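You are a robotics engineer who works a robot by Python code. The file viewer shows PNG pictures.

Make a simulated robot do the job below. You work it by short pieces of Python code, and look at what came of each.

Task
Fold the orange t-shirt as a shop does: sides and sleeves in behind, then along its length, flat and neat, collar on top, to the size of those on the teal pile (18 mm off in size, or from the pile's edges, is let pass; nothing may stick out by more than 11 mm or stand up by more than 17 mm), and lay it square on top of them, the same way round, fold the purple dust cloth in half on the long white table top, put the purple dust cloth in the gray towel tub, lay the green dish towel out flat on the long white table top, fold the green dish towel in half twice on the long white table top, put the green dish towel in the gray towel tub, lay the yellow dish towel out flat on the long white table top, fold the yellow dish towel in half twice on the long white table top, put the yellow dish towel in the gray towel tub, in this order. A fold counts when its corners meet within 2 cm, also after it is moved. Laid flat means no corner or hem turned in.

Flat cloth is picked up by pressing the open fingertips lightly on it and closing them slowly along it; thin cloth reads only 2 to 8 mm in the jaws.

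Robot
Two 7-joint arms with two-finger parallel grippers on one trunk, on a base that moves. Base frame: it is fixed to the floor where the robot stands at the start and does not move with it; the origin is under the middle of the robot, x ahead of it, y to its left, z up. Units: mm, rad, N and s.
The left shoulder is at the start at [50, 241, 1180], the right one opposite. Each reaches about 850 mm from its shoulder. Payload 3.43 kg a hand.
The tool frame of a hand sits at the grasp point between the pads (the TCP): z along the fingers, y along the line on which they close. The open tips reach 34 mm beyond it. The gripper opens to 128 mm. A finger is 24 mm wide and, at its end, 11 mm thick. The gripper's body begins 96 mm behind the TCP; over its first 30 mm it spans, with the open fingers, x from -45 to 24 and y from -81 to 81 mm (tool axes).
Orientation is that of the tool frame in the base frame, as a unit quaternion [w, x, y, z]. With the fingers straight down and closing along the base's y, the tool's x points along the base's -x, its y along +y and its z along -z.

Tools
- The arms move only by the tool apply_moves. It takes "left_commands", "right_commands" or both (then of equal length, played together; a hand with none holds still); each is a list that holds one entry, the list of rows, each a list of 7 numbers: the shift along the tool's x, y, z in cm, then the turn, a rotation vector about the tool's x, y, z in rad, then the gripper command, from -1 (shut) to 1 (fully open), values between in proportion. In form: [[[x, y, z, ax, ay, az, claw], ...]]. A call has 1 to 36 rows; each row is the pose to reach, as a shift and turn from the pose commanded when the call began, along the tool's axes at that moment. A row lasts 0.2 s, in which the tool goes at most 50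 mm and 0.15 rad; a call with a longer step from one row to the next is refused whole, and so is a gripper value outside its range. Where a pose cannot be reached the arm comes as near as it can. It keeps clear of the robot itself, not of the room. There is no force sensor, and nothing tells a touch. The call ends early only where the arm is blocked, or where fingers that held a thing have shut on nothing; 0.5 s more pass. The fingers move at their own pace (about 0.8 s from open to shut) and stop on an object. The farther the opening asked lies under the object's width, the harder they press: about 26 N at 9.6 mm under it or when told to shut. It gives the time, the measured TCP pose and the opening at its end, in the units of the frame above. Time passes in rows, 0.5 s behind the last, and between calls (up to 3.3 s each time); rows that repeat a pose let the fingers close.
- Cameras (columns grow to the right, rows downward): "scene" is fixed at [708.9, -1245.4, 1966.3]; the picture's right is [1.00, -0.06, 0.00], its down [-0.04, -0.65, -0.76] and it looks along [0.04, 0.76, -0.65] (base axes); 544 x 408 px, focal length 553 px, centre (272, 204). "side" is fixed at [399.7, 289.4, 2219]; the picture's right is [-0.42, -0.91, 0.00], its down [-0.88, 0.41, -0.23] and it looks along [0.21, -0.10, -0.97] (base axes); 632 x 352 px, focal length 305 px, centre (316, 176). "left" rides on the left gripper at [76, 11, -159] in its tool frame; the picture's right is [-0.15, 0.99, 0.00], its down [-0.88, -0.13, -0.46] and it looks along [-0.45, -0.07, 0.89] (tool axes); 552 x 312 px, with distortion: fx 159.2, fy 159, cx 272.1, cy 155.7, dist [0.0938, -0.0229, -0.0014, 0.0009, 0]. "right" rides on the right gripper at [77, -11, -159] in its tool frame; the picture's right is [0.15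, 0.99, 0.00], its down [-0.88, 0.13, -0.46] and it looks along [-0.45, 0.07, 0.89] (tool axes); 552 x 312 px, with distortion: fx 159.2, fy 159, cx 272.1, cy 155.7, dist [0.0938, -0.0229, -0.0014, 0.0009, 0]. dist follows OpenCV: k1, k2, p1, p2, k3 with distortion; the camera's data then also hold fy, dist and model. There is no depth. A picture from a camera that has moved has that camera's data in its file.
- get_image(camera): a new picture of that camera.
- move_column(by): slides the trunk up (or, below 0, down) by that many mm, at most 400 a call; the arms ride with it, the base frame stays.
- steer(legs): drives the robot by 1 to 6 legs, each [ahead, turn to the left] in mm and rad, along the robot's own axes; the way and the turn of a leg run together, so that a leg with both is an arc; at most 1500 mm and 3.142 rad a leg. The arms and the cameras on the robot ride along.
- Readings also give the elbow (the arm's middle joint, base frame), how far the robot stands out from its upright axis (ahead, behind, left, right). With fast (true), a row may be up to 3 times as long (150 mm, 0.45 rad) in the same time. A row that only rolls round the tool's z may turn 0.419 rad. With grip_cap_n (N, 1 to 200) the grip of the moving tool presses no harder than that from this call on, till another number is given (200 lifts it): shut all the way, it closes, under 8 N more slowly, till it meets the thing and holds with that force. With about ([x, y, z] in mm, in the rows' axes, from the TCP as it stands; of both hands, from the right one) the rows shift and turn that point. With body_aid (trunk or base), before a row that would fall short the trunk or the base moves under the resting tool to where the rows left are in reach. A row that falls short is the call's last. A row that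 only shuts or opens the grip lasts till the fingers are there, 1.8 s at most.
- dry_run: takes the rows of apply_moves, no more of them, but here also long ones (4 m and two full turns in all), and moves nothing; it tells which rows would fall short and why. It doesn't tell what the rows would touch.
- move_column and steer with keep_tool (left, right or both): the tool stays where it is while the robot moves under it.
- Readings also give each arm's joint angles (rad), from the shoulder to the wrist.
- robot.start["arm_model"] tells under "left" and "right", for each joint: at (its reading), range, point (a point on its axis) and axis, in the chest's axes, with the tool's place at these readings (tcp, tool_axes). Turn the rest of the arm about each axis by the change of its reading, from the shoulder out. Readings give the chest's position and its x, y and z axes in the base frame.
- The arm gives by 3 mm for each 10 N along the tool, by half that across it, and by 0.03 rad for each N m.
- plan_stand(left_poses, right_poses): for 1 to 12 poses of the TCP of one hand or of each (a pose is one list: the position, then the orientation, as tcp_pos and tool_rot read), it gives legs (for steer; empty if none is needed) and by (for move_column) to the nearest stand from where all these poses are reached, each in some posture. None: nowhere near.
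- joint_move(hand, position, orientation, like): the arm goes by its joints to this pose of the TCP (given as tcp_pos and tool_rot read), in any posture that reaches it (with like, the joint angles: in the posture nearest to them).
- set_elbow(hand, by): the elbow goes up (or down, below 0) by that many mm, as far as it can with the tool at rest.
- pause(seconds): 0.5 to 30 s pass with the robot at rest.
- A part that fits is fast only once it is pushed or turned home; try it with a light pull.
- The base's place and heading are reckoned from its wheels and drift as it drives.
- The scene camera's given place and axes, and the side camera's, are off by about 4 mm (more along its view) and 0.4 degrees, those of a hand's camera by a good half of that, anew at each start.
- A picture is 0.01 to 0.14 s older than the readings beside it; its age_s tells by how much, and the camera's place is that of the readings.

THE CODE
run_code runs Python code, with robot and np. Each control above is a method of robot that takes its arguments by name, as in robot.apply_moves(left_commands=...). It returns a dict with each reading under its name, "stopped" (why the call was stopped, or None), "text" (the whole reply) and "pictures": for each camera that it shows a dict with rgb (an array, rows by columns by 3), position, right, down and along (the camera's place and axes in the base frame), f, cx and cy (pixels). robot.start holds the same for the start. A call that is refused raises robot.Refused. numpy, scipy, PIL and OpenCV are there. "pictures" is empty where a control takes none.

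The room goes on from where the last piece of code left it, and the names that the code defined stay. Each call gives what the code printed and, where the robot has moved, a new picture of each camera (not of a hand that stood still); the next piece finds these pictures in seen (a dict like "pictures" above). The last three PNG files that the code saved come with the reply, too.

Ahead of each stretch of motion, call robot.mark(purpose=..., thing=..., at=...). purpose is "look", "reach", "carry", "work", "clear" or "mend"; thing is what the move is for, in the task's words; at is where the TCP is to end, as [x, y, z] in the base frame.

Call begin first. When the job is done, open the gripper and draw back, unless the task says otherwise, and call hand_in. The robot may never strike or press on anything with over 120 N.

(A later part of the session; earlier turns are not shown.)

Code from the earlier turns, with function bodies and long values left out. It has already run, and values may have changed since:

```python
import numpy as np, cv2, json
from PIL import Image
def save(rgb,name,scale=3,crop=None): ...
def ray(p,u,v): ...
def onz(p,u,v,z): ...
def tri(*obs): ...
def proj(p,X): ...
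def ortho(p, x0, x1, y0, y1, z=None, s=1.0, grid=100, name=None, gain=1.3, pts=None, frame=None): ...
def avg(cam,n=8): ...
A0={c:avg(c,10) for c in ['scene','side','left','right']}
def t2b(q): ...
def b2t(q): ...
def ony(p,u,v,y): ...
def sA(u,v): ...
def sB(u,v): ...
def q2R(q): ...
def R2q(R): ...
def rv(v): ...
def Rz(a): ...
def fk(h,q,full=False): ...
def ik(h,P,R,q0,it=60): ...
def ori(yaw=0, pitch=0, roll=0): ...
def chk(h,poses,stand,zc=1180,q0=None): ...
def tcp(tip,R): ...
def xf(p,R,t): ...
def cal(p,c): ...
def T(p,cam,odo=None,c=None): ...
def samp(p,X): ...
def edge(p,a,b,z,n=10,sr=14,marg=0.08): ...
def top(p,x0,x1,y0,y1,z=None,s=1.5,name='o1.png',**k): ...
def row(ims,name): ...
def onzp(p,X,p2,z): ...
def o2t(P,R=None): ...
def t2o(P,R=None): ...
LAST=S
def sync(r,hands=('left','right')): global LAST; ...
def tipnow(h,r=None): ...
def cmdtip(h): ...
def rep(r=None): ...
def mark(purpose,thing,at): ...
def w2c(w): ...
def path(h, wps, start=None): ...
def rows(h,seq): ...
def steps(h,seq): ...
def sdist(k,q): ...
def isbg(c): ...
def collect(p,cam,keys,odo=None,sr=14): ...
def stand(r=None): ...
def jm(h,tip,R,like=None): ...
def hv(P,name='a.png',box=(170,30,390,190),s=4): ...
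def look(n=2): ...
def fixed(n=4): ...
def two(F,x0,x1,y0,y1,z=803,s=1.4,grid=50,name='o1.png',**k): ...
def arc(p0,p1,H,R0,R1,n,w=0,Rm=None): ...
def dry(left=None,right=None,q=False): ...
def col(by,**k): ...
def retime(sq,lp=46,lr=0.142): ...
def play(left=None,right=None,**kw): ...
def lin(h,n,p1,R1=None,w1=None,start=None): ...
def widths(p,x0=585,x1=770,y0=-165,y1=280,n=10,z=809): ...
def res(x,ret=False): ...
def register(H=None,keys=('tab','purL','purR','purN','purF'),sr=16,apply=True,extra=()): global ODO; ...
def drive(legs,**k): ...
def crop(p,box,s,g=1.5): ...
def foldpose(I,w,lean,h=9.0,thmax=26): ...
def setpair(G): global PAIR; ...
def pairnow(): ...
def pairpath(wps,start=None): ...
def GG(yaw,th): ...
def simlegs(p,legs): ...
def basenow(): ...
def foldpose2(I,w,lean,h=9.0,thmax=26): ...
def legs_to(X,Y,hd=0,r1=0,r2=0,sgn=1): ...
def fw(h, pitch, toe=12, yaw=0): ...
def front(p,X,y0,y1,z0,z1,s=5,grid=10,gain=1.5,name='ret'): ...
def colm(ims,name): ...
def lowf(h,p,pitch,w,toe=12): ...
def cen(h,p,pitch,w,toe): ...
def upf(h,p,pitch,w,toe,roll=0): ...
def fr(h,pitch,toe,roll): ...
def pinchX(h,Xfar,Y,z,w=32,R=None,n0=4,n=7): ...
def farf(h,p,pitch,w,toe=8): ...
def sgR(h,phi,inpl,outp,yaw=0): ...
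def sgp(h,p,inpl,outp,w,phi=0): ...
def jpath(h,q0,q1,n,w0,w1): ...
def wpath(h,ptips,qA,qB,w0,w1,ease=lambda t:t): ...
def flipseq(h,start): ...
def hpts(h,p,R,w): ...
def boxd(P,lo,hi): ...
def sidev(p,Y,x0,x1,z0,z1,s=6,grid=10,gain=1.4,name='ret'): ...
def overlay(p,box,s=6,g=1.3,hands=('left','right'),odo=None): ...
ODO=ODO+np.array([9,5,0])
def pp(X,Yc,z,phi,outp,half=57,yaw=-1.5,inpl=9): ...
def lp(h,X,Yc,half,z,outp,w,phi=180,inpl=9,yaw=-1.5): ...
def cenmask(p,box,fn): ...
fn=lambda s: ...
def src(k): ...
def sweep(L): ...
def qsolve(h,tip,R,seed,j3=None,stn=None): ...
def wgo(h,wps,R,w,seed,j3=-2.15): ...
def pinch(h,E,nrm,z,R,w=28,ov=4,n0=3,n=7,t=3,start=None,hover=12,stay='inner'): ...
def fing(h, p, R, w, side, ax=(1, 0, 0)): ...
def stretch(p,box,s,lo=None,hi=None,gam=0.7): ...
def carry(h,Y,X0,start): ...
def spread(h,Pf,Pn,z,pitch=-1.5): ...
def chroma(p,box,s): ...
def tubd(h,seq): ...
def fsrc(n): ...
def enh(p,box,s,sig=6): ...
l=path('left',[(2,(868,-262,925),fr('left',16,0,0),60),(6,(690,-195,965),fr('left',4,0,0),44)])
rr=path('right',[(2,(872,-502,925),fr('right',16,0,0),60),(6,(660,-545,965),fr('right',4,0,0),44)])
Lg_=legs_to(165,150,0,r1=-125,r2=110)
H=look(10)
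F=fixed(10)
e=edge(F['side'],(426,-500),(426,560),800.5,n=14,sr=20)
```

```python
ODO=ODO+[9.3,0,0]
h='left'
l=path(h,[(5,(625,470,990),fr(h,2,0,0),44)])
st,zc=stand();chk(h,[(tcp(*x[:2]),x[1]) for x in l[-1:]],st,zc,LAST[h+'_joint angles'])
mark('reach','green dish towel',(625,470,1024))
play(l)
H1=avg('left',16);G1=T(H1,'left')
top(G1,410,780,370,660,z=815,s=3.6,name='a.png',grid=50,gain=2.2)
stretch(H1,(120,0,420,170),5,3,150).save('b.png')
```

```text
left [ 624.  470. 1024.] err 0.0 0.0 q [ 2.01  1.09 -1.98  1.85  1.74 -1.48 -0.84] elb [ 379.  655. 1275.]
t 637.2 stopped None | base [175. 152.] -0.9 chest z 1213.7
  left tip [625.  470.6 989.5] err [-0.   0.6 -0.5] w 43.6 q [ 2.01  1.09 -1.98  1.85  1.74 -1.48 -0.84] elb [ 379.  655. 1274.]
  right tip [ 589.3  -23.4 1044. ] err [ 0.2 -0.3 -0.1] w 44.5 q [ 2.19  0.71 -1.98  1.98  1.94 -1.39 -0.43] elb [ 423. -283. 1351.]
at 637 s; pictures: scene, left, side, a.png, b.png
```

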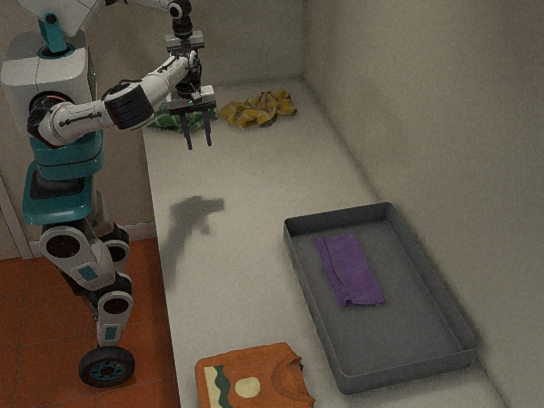

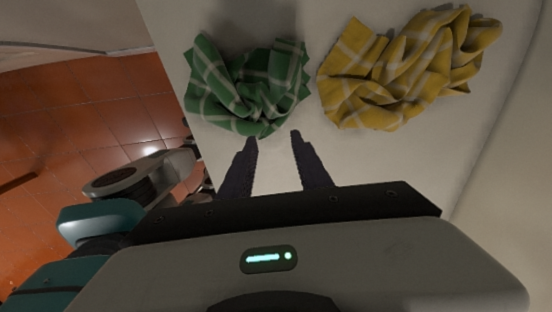

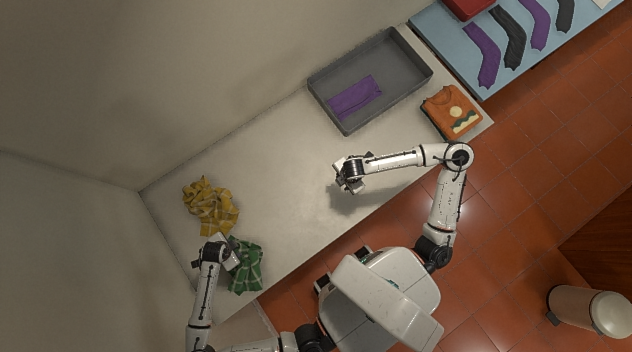

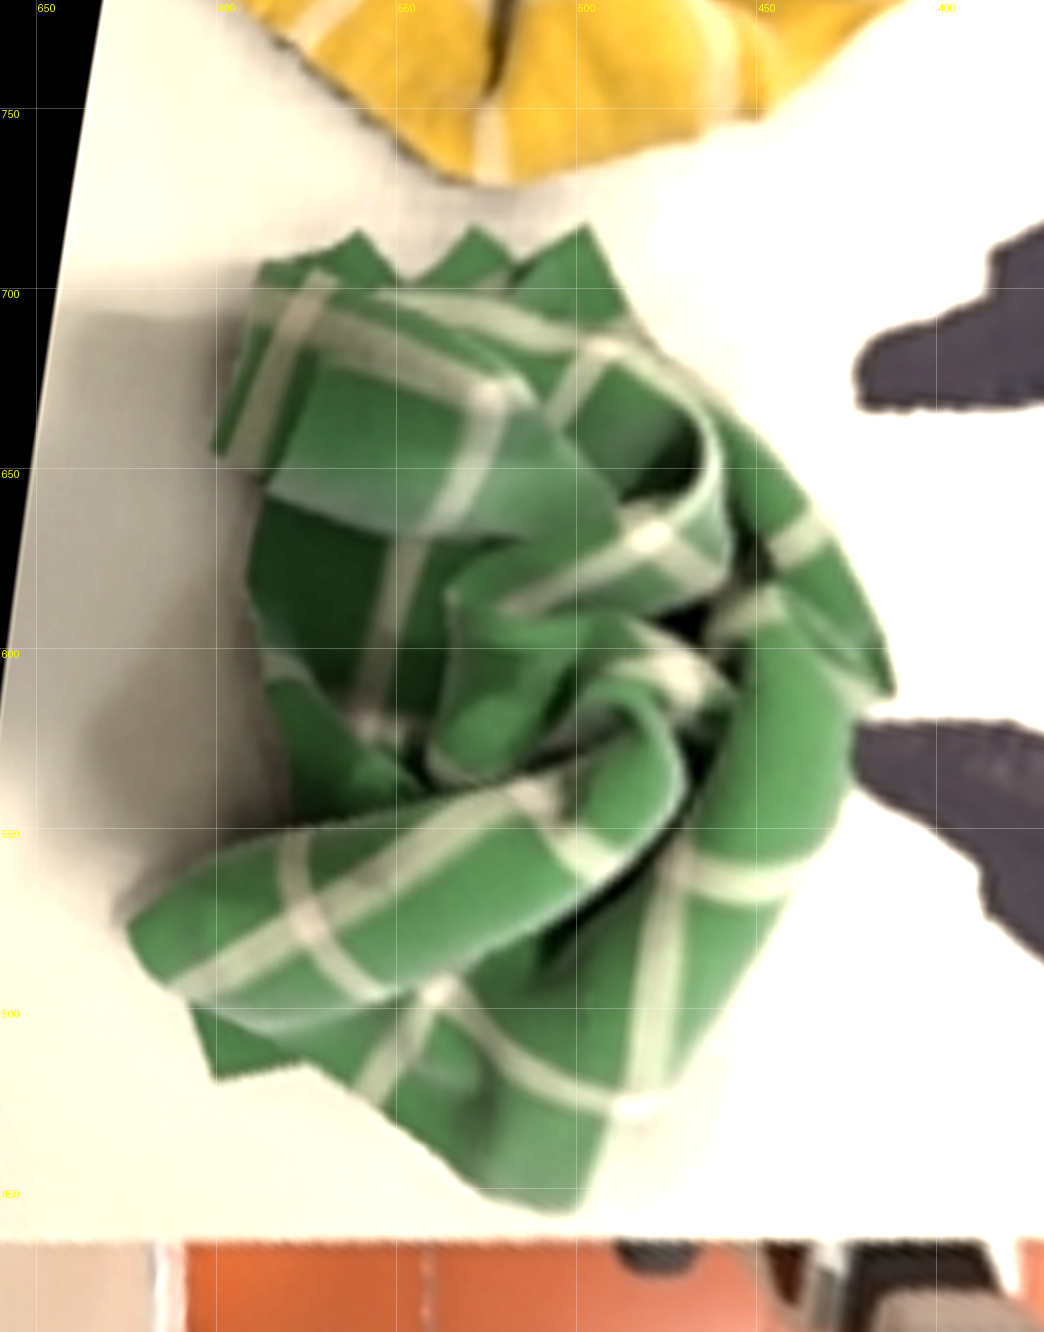

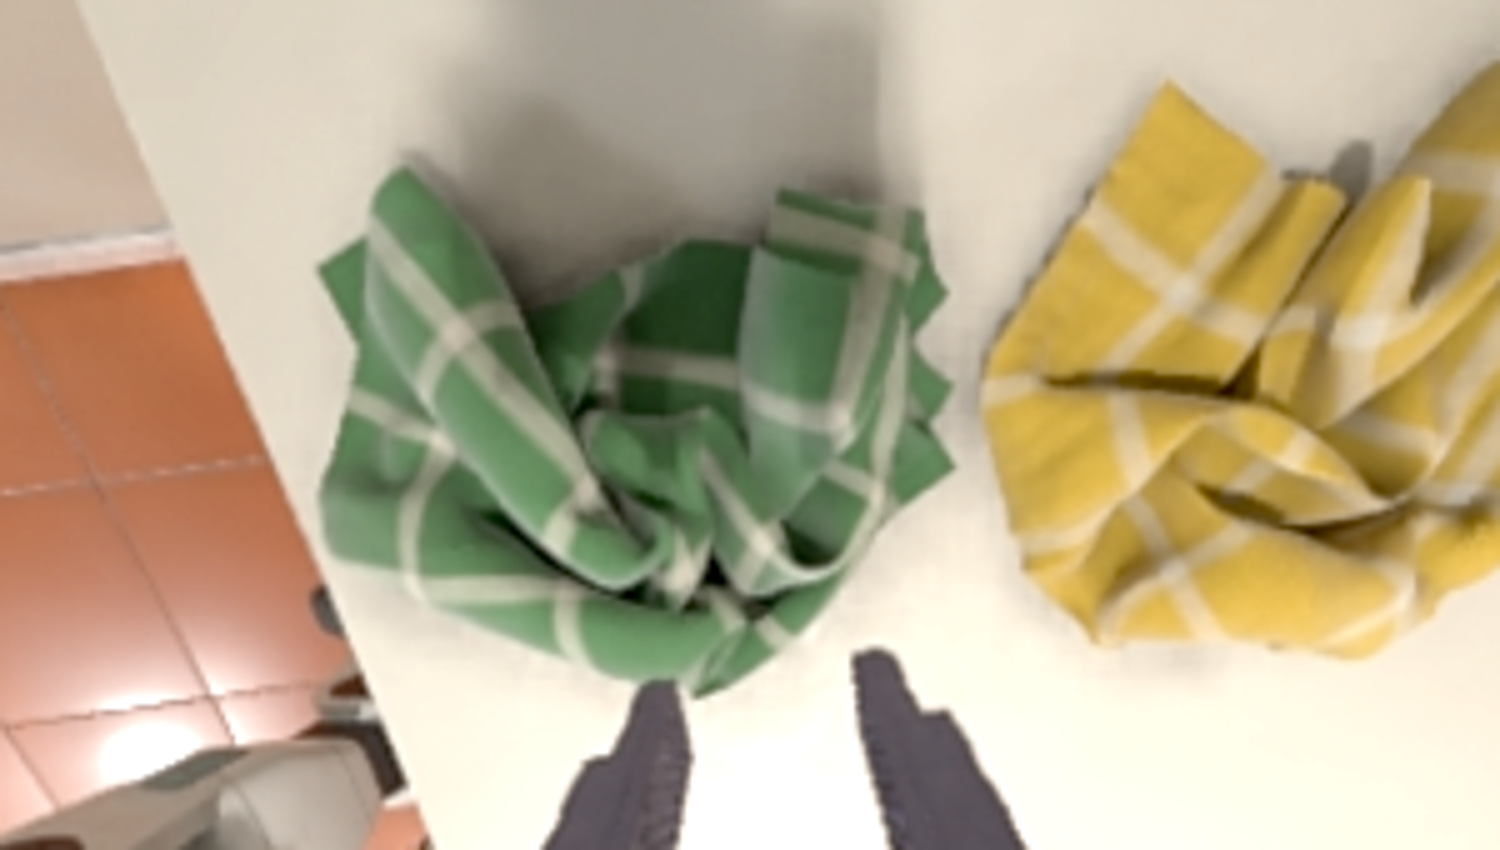

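```python
G0=T(H['left'],'left')
ims=[]
for z in (802,820,840):
    ims.append(top(G0,650,750,455,535,z=z,s=5,name='ret',grid=10,gain=2.2))
for z in (802,820,840):
    ims.append(top(G1,650,750,455,535,z=z,s=5,name='ret',grid=10,gain=2.2))
row(ims[:3],'o1.png');row(ims[3:],'o2.png')
colm([Image.open('o1.png'),Image.open('o2.png')],'a.png')
stretch(T(A0['scene'],'scene'),(140,88,240,142),14,10,170).save('b.png')
import os; os.remove('o1.png');os.remove('o2.png')
```

```text
at 637 s; pictures: a.png, b.png
```

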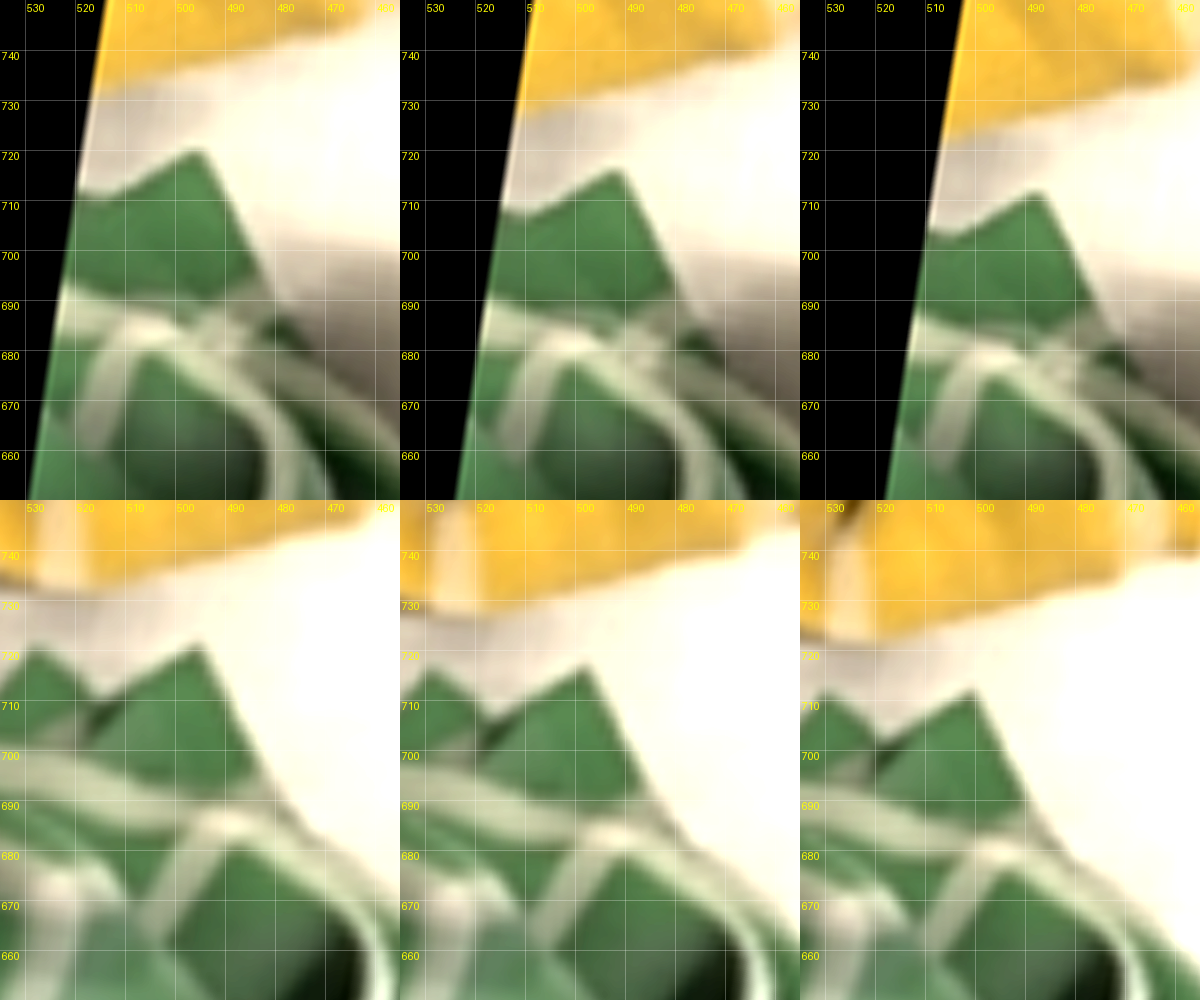

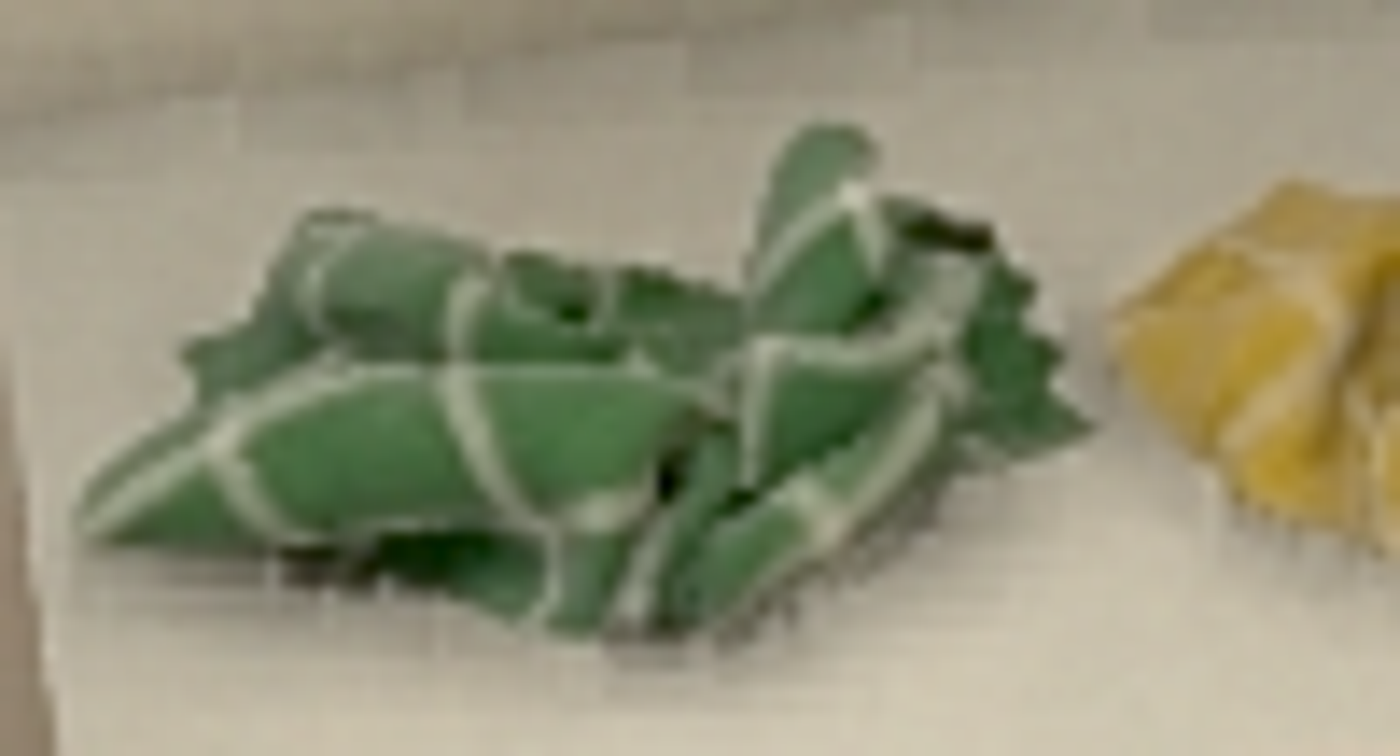

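```python
h='left'
Tp=np.array([721.,496.]);dn=np.array([-0.966,0.26]);Rg=fw(h,0,0,-15)
def ends(o,i,z): return (np.r_[Tp+dn*(o+i)/2,z],Rg,i-o)
l=path(h,[(5,*ends(2,22,880)),(2,*ends(2,22,852))])
st,zc=stand();chk(h,[(tcp(*x[:2]),x[1]) for x in l[-3:]+[ends(5,41,800)]],st,zc,LAST[h+'_joint angles'])
mark('reach','green dish towel',(700,502,834))
play(l)
H2=avg('left',12);G2=T(H2,'left')
row([top(G2,650,760,450,560,z=802,s=6,name='ret',grid=10,gain=2.6),stretch(H2,(210,70,340,180),6,3,130)],'a.png')
```

```text
left [709. 499. 914.] err 0.0 0.0 q [ 1.72  0.87 -2.02  1.37  1.74 -1.26 -1.36] elb [ 445.  612. 1237.]
left [709. 499. 896.] err 0.0 0.0 q [ 1.69  0.86 -2.03  1.36  1.73 -1.23 -1.36] elb [ 448.  610. 1230.]
left [709. 499. 886.] err 0.0 0.0 q [ 1.67  0.85 -2.03  1.35  1.73 -1.21 -1.36] elb [ 449.  608. 1226.]
left [699. 502. 834.] err 0.0 0.0 q [ 1.57  0.84 -2.06  1.33  1.7  -1.1  -1.36] elb [ 451.  607. 1204.]
t 639.0 stopped None | base [175. 152.] -0.9 chest z 1214.0
  left tip [709.8 498.6 851.1] err [ 0.4 -0.5 -0.9] w 19.6 q [ 1.65  0.85 -2.01  1.34  1.72 -1.22 -1.36] elb [ 449.  608. 1223.]
  right tip [ 589.4  -23.2 1043.9] err [ 0.3 -0.2 -0.2] w 44.5 q [ 2.19  0.71 -1.98  1.98  1.94 -1.39 -0.42] elb [ 423. -283. 1351.]
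at 639 s; pictures: scene, left, side, a.png
```

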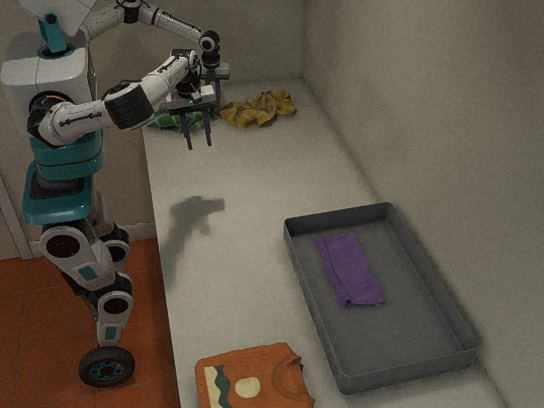

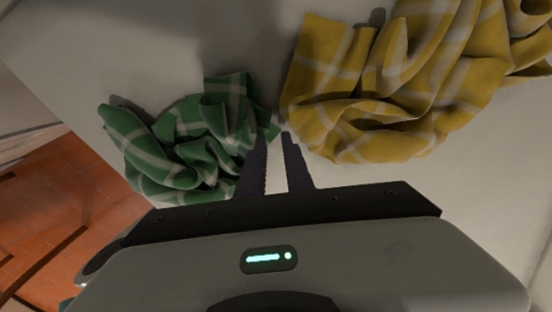

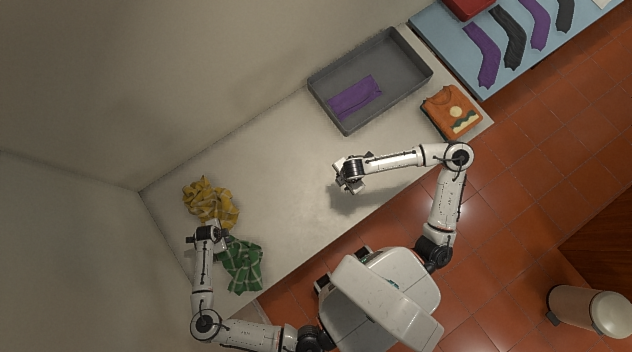

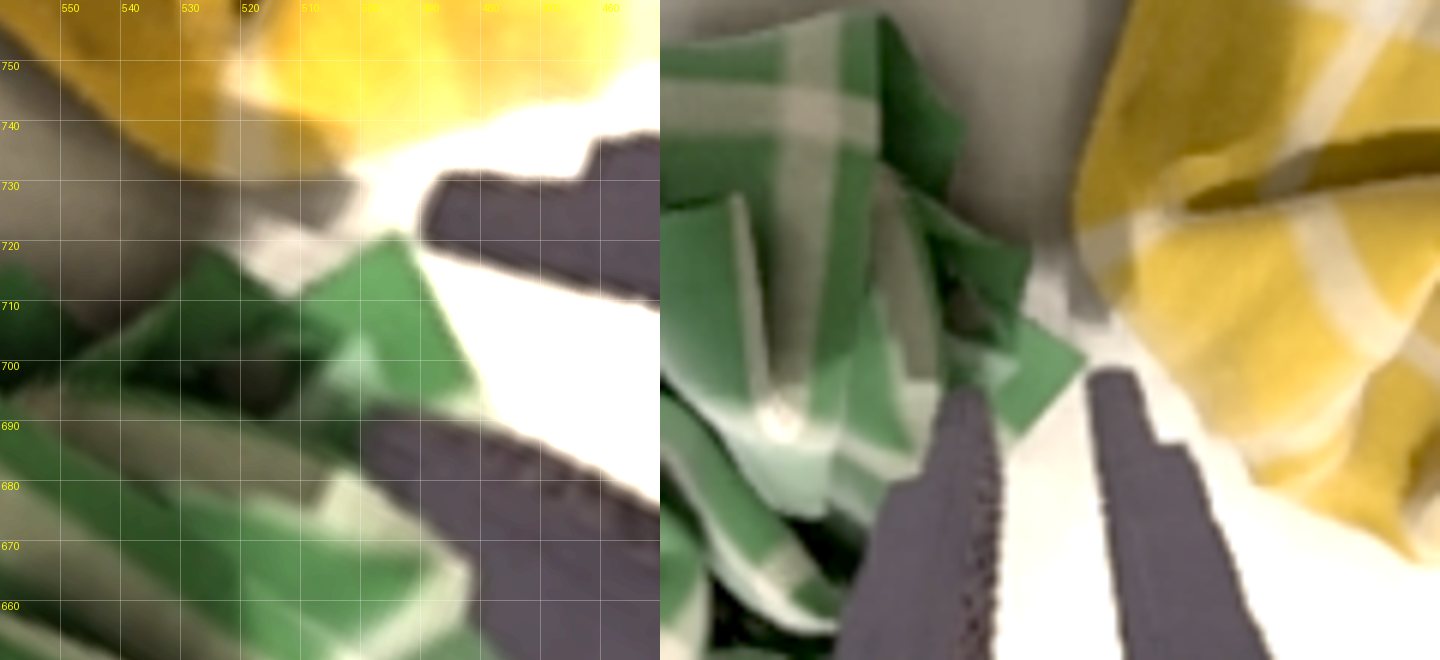

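```python
h='left'
Tp=np.array([721.5,493.]);
l=path(h,[(3,*ends(3,26,818)),(2,*ends(5,40,806)),(2,*ends(5,40,800.2))])
e=(np.r_[Tp+dn*38,800.7],Rg,0)
l+=lin(h,9,e[0],Rg,0,start=l[-1]);l+=[l[-1]]*2
play(l)
mark('carry','green dish towel',(680,480,900))
play(path(h,[(4,(688,488,865),Rg,0)]))
H2=avg('left',8);G2=T(H2,'left')
stretch(H2,(150,30,380,190),6,3,130).save('a.png')
```

```text
t 642.6 stopped None | base [175. 152.] -0.9 chest z 1213.8
  left tip [687.2 501.7 805.1] err [ 2.4 -1.2  4.4] w 0.0 q [ 1.59  0.89 -2.06  1.4   1.66 -1.1  -1.32] elb [ 441.  616. 1208.]
  right tip [ 588.6  -24.  1044.2] err [-0.5 -0.9  0.1] w 44.5 q [ 2.19  0.71 -1.98  1.98  1.94 -1.39 -0.42] elb [ 423. -283. 1351.]
t 643.8 stopped None | base [175. 152.] -0.9 chest z 1215.3
  left tip [688.2 487.7 865.2] err [ 0.2 -0.3  0.2] w 0.0 q [ 1.7   0.91 -2.03  1.48  1.69 -1.23 -1.28] elb [ 437.  620. 1234.]
  right tip [ 589.3  -23.4 1044. ] err [ 0.2 -0.3 -0.1] w 44.5 q [ 2.19  0.71 -1.98  1.98  1.93 -1.38 -0.42] elb [ 423. -283. 1352.]
at 644 s; pictures: scene, left, side, a.png
```

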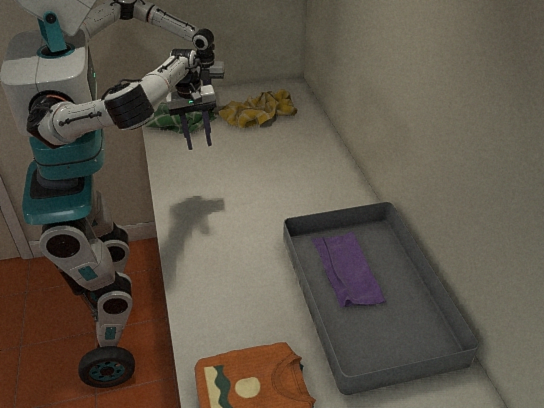

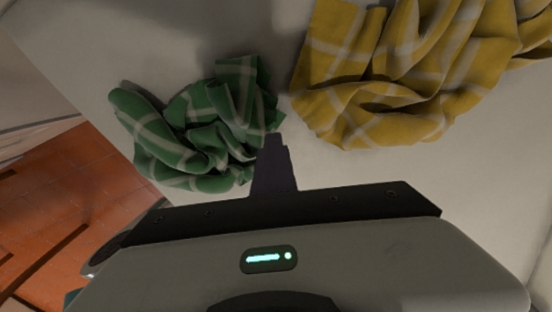

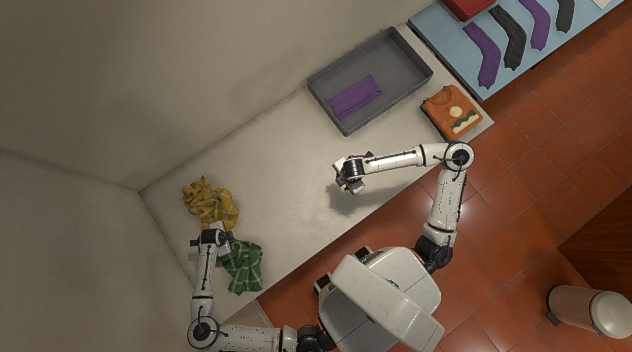

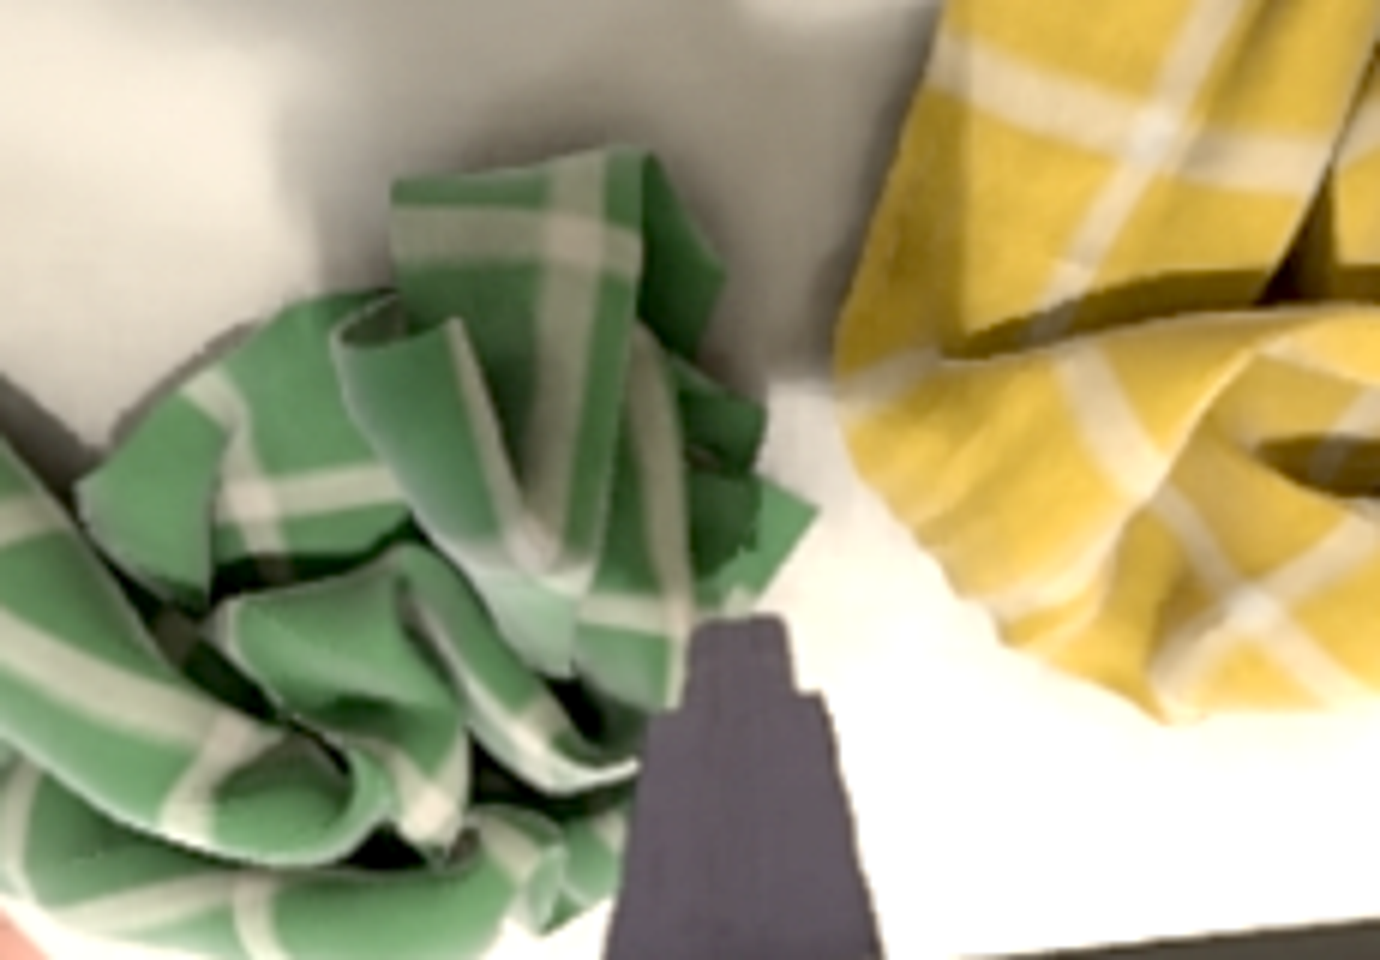

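```python
row([top(G2,620,740,450,610,z=z,s=4,name='ret',grid=10,gain=2.6) for z in (825,845)]+[top(G1,620,740,450,610,z=845,s=4,name='ret',grid=10,gain=2.4)],'a.png')
```

```text
at 644 s; pictures: a.png
```

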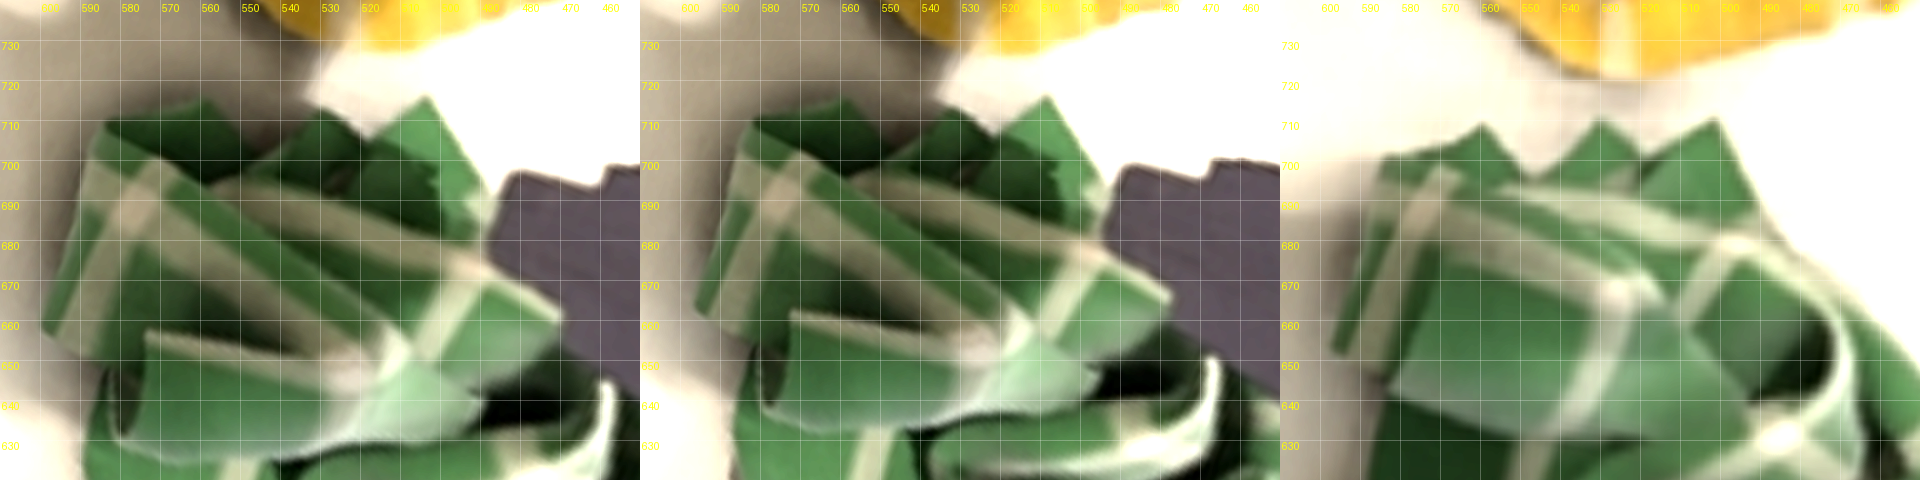

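```python
h='left'
Rg2=fw(h,0,0,-5)
l=path(h,[(2,(680,498,902),None,25),(3,(650,545,905),Rg2,56),(3,(649,546,848),Rg2,52)])
l+=lin(h,4,(649,546,848),Rg2,0,start=l[-1]);l+=[l[-1]]*1
st,zc=stand();chk(h,[(tcp(*x[:2]),x[1]) for x in (l[4],l[-1])],st,zc,LAST[h+'_joint angles'])
mark('mend','green dish towel',(649,546,882))
play(l)
H2=avg('left',6)
stretch(H2,(150,30,380,190),6,3,130).save('a.png')
```

```text
left [650. 545. 939.] err 0.0 0.0 q [ 1.83  1.12 -2.04  1.61  1.67 -1.33 -1.19] elb [ 381.  659. 1245.]
left [649. 546. 882.] err 0.0 0.0 q [ 1.71  1.09 -2.08  1.57  1.64 -1.19 -1.19] elb [ 391.  654. 1228.]
t 647.5 stopped None | base [175. 152.] -0.9 chest z 1213.3
  left tip [649.4 546.  847.5] err [ 0.4  0.  -0.5] w 3.1 q [ 1.72  1.09 -2.08  1.57  1.64 -1.19 -1.19] elb [ 391.  655. 1227.]
  right tip [ 589.2  -23.3 1044. ] err [ 0.2 -0.2 -0.1] w 44.5 q [ 2.19  0.71 -1.98  1.98  1.94 -1.39 -0.43] elb [ 423. -283. 1350.]
at 648 s; pictures: scene, left, side, a.png
```

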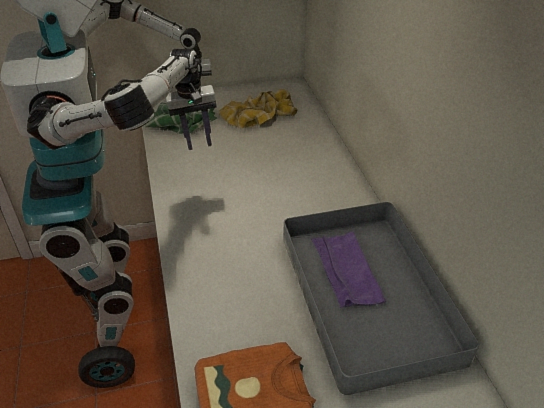

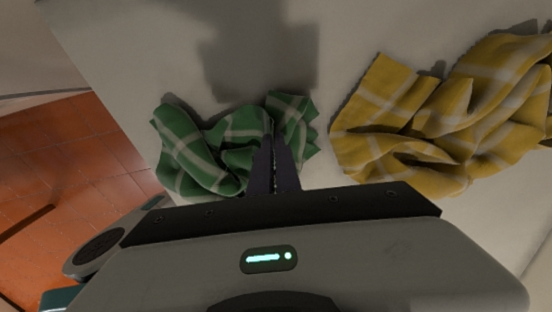

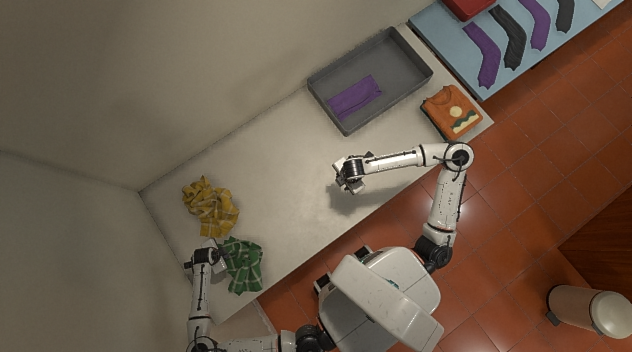

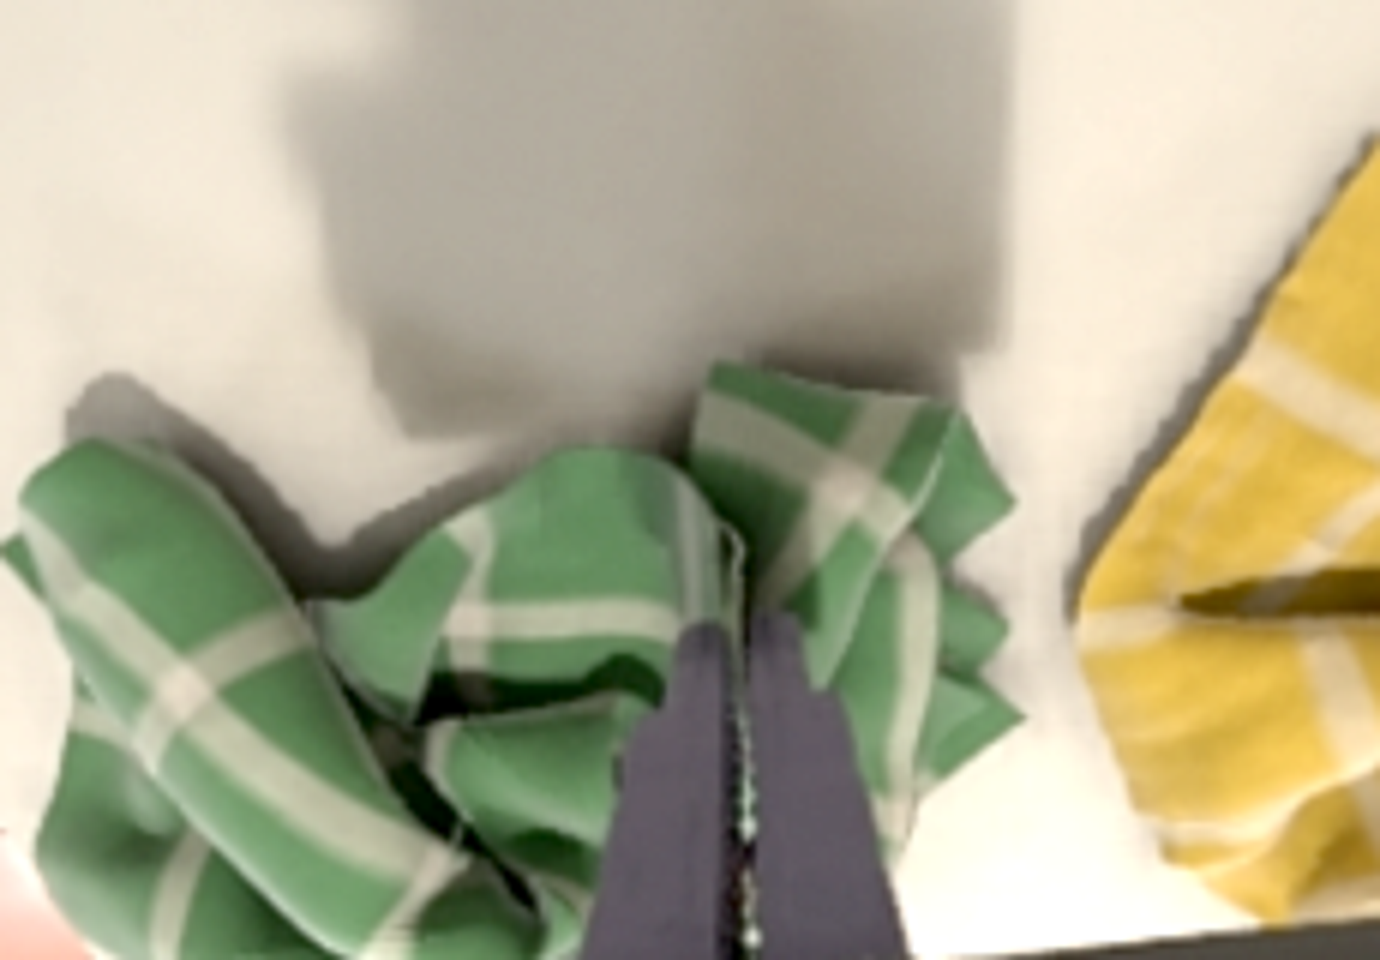

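```python
l=path('left',[(3,(635,530,930),fw('left',0,5,-3),0),(6,(625,410,1110),fw('left',0,30,5),0),(9,(680,190,1330),fw('left',0,72,20),0)])
rr=path('right',[(6,None,None,50),(12,(630,-25,1030),fw('right',0,85,-15),70)])
st,zc=stand()
chk('left',[(tcp(*x[:2]),x[1]) for x in l[2::3]],st,zc,LAST['left_joint angles'])
chk('right',[(tcp(*x[:2]),x[1]) for x in rr[8::3]],st,zc,LAST['right_joint angles'])
print(dry(l,rr))
```

```text
left [635. 533. 964.] err 0.0 0.0 q [ 1.88  1.18 -2.01  1.67  1.75 -1.37 -1.17] elb [ 362.  669. 1246.]
left [ 628.  490. 1054.] err 0.0 0.0 q [ 2.    1.21 -1.9   1.69  1.97 -1.49 -1.1 ] elb [ 350.  672. 1260.]
left [ 624.  427. 1139.] err 0.0 0.0 q [ 2.08  1.2  -1.8   1.69  2.21 -1.49 -0.94] elb [ 349.  670. 1273.]
left [ 634.  348. 1227.] err 0.0 0.0 q [ 2.12  1.15 -1.7   1.72  2.39 -1.28 -0.76] elb [ 357.  664. 1286.]
left [ 656.  262. 1306.] err 0.0 0.0 q [ 2.12  1.05 -1.64  1.76  2.48 -0.93 -0.6 ] elb [ 380.  647. 1301.]
left [ 669.  220. 1341.] err 0.0 0.0 q [ 2.11  0.98 -1.62  1.77  2.48 -0.73 -0.52] elb [ 395.  634. 1310.]
right [ 592.  -31. 1075.] err 0.0 0.0 q [ 2.14  0.91 -1.96  2.01  1.95 -1.26 -0.52] elb [ 393. -328. 1318.]
right [ 604.  -46. 1062.] err 0.0 0.0 q [ 1.93  1.26 -1.91  2.    2.18 -0.94 -0.92] elb [ 325. -383. 1247.]
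right [ 616.  -56. 1043.] err 0.1 0.0 q [ 1.42  1.37 -1.71  1.86  2.84 -0.8  -1.68] elb [ 297. -392. 1198.]
right [ 621.  -58. 1033.] err 0.1 0.0 q [ 0.48  1.23 -0.77  1.75  2.83 -0.91 -1.75] elb [ 283. -381. 1117.]
left steps (np.float64(42.8), 0.115) right steps (np.float64(8.7), 0.185) every row is in reach
True
at 648 s; pictures: scene, side
```

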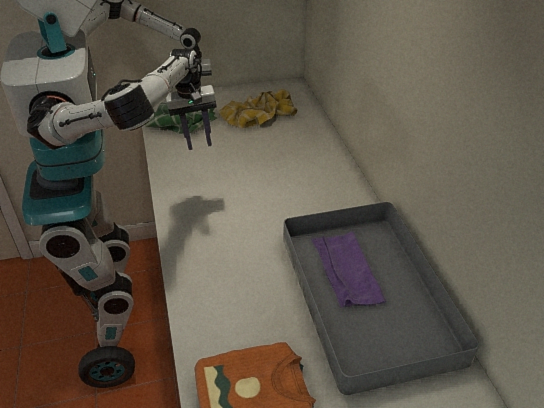

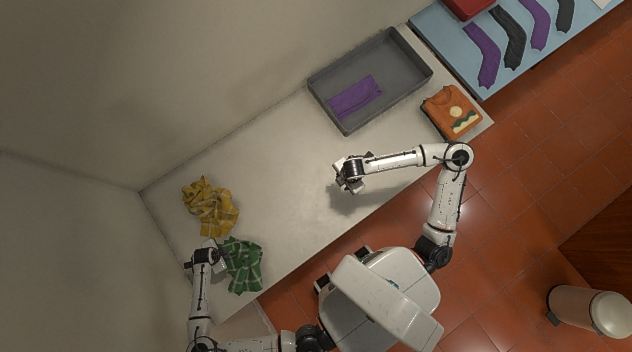

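```python
l=path('left',[(3,(635,512,925),fw('left',0,6,-3),0),(6,(630,385,1110),fw('left',5,30,5),0),(10,(715,190,1380),fw('left',10,70,25),0)])
rr=path('right',[(5,None,None,50),(14,(590,-30,1020),fw('right',60,0,25),70)])
chk('left',[(tcp(*x[:2]),x[1]) for x in l[2::4]],st,zc,LAST['left_joint angles'])
chk('right',[(tcp(*x[:2]),x[1]) for x in rr[9::3]],st,zc,LAST['right_joint angles'])
assert dry(l,rr)
mark('carry','green dish towel',(715,190,1380))
play(l,rr)
H=look(6);F=fixed(8)
row([stretch(F['scene'],(150,0,330,200),4.5,10,170),stretch(H['right'],(100,0,460,200),4.5,3,150).rotate(-90,expand=True).resize((500,900))],'a.png')
```

```text
left [635. 516. 959.] err 0.0 0.0 q [ 1.86  1.16 -2.01  1.69  1.76 -1.35 -1.14] elb [ 368.  666. 1245.]
left [ 628.  442. 1080.] err 0.0 0.0 q [ 2.02  1.21 -1.85  1.78  2.03 -1.42 -0.99] elb [ 350.  671. 1264.]
left [ 632.  359. 1201.] err 0.0 0.0 q [ 2.13  1.17 -1.71  1.8   2.24 -1.29 -0.77] elb [ 353.  666. 1285.]
left [ 672.  266. 1330.] err 0.0 0.0 q [ 2.19  0.99 -1.62  1.71  2.32 -0.98 -0.55] elb [ 385.  636. 1321.]
left [ 700.  218. 1391.] err 0.0 0.0 q [ 2.2   0.86 -1.6   1.63  2.3  -0.78 -0.44] elb [ 407.  610. 1341.]
right [ 578.  -28. 1069.] err 0.0 0.0 q [ 2.25  0.89 -2.02  2.28  1.63 -1.21 -0.34] elb [ 386. -323. 1338.]
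right [ 570.  -34. 1056.] err 29.5 0.07 q [ 2.23  1.11 -2.12  2.49  1.13 -1.07 -0.25] elb [ 343. -364. 1298.]
right [ 565.  -40. 1043.] err 110.8 0.23 q [ 2.03  1.45 -2.22  2.49  0.57 -0.92 -0.35] elb [ 268. -398. 1226.]
right [ 563.  -42. 1037.] err 121.0 0.24 q [ 1.86  1.58 -2.22  2.49  0.29 -0.78 -0.37] elb [ 232. -402. 1206.]
left steps (np.float64(42.6), 0.098) right steps (np.float64(5.7), 0.113) right hand would fall short: row 13, 14, 15, 16, 17, 18, 19 (row 13: joint 4 at its end (1 is at the shoulder); short by 4.0 mm and 0.052 rad; the last pose is in reach with the trunk moved by -250.0 mm; with body_aid the robot looks for a place from which the rows are in reach)
Traceback (most recent call last):
  File "code230", line 5, in <module>
    assert dry(l,rr)
           ~~~^^^^^^
AssertionError
at 648 s; pictures: scene, side
```

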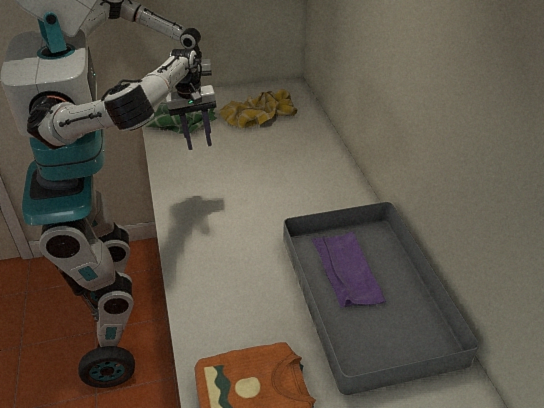

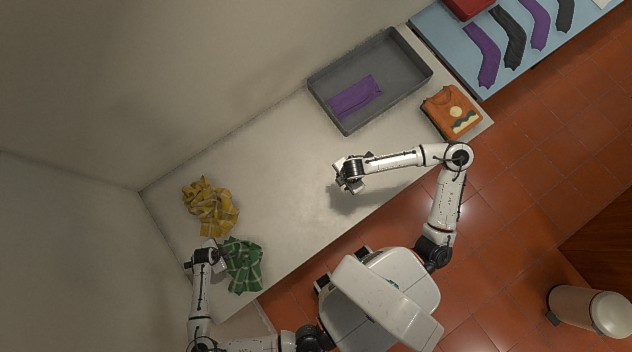

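```python
l=path('left',[(3,(635,512,925),fw('left',0,6,-3),0),(6,(635,375,1110),fw('left',8,30,8),0),(10,(800,160,1380),fw('left',15,68,35),0)])
rr=path('right',[(5,None,None,50),(14,(670,-70,985),fw('right',50,0,35),70)])
chk('left',[(tcp(*x[:2]),x[1]) for x in l[2::4]],st,zc,LAST['left_joint angles'])
chk('right',[(tcp(*x[:2]),x[1]) for x in rr[9::3]],st,zc,LAST['right_joint angles'])
assert dry(l,rr)
mark('carry','green dish towel',(780,180,1390))
play(l,rr)
H=look(6);F=fixed(8)
row([stretch(F['scene'],(170,0,350,200),4.5,10,170),stretch(H['right'],(60,0,420,200),2.5,3,150).rotate(-90,expand=True)],'a.png')
```

```text
left [635. 516. 959.] err 0.0 0.0 q [ 1.86  1.16 -2.01  1.69  1.76 -1.35 -1.14] elb [ 368.  666. 1245.]
left [ 631.  436. 1080.] err 0.0 0.0 q [ 2.03  1.22 -1.85  1.82  1.99 -1.37 -0.93] elb [ 348.  673. 1264.]
left [ 642.  344. 1201.] err 0.0 0.0 q [ 2.14  1.15 -1.71  1.88  2.13 -1.2  -0.63] elb [ 355.  664. 1289.]
left [ 724.  238. 1330.] err 0.0 0.0 q [ 2.2   0.84 -1.66  1.65  2.08 -0.88 -0.36] elb [ 412.  605. 1342.]
left [ 779.  184. 1392.] err 0.0 0.0 q [ 2.2   0.63 -1.66  1.43  2.02 -0.72 -0.25] elb [ 444.  554. 1367.]
right [ 603.  -40. 1059.] err 0.0 0.0 q [ 2.18  0.9  -2.02  2.16  1.67 -1.2  -0.53] elb [ 393. -325. 1325.]
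right [ 622.  -60. 1037.] err 0.0 0.0 q [ 2.11  1.13 -2.09  2.28  1.35 -0.97 -0.71] elb [ 349. -366. 1282.]
right [ 640.  -77. 1016.] err 0.0 0.0 q [ 2.01  1.31 -2.17  2.28  1.13 -0.66 -0.95] elb [ 307. -389. 1244.]
right [ 649.  -85. 1007.] err 0.0 0.0 q [ 1.96  1.37 -2.2   2.24  1.09 -0.5  -1.08] elb [ 293. -393. 1232.]
left steps (np.float64(48.0), 0.098) right steps (np.float64(12.2), 0.107) every row is in reach
t 652.1 stopped None | base [175. 152.] -0.9 chest z 1214.4
  left tip [ 800.4  159.3 1379.6] err [ 0.4 -0.7 -0.4] w 3.1 q [ 2.19  0.63 -1.64  1.42  2.01 -0.73 -0.25] elb [ 446.  553. 1365.]
  right tip [670.4 -70.9 984.6] err [ 0.4 -0.9 -0.4] w 70.5 q [ 1.92  1.37 -2.17  2.24  1.1  -0.51 -1.09] elb [ 292. -394. 1231.]
at 655 s; pictures: scene, right, left, side, a.png
```

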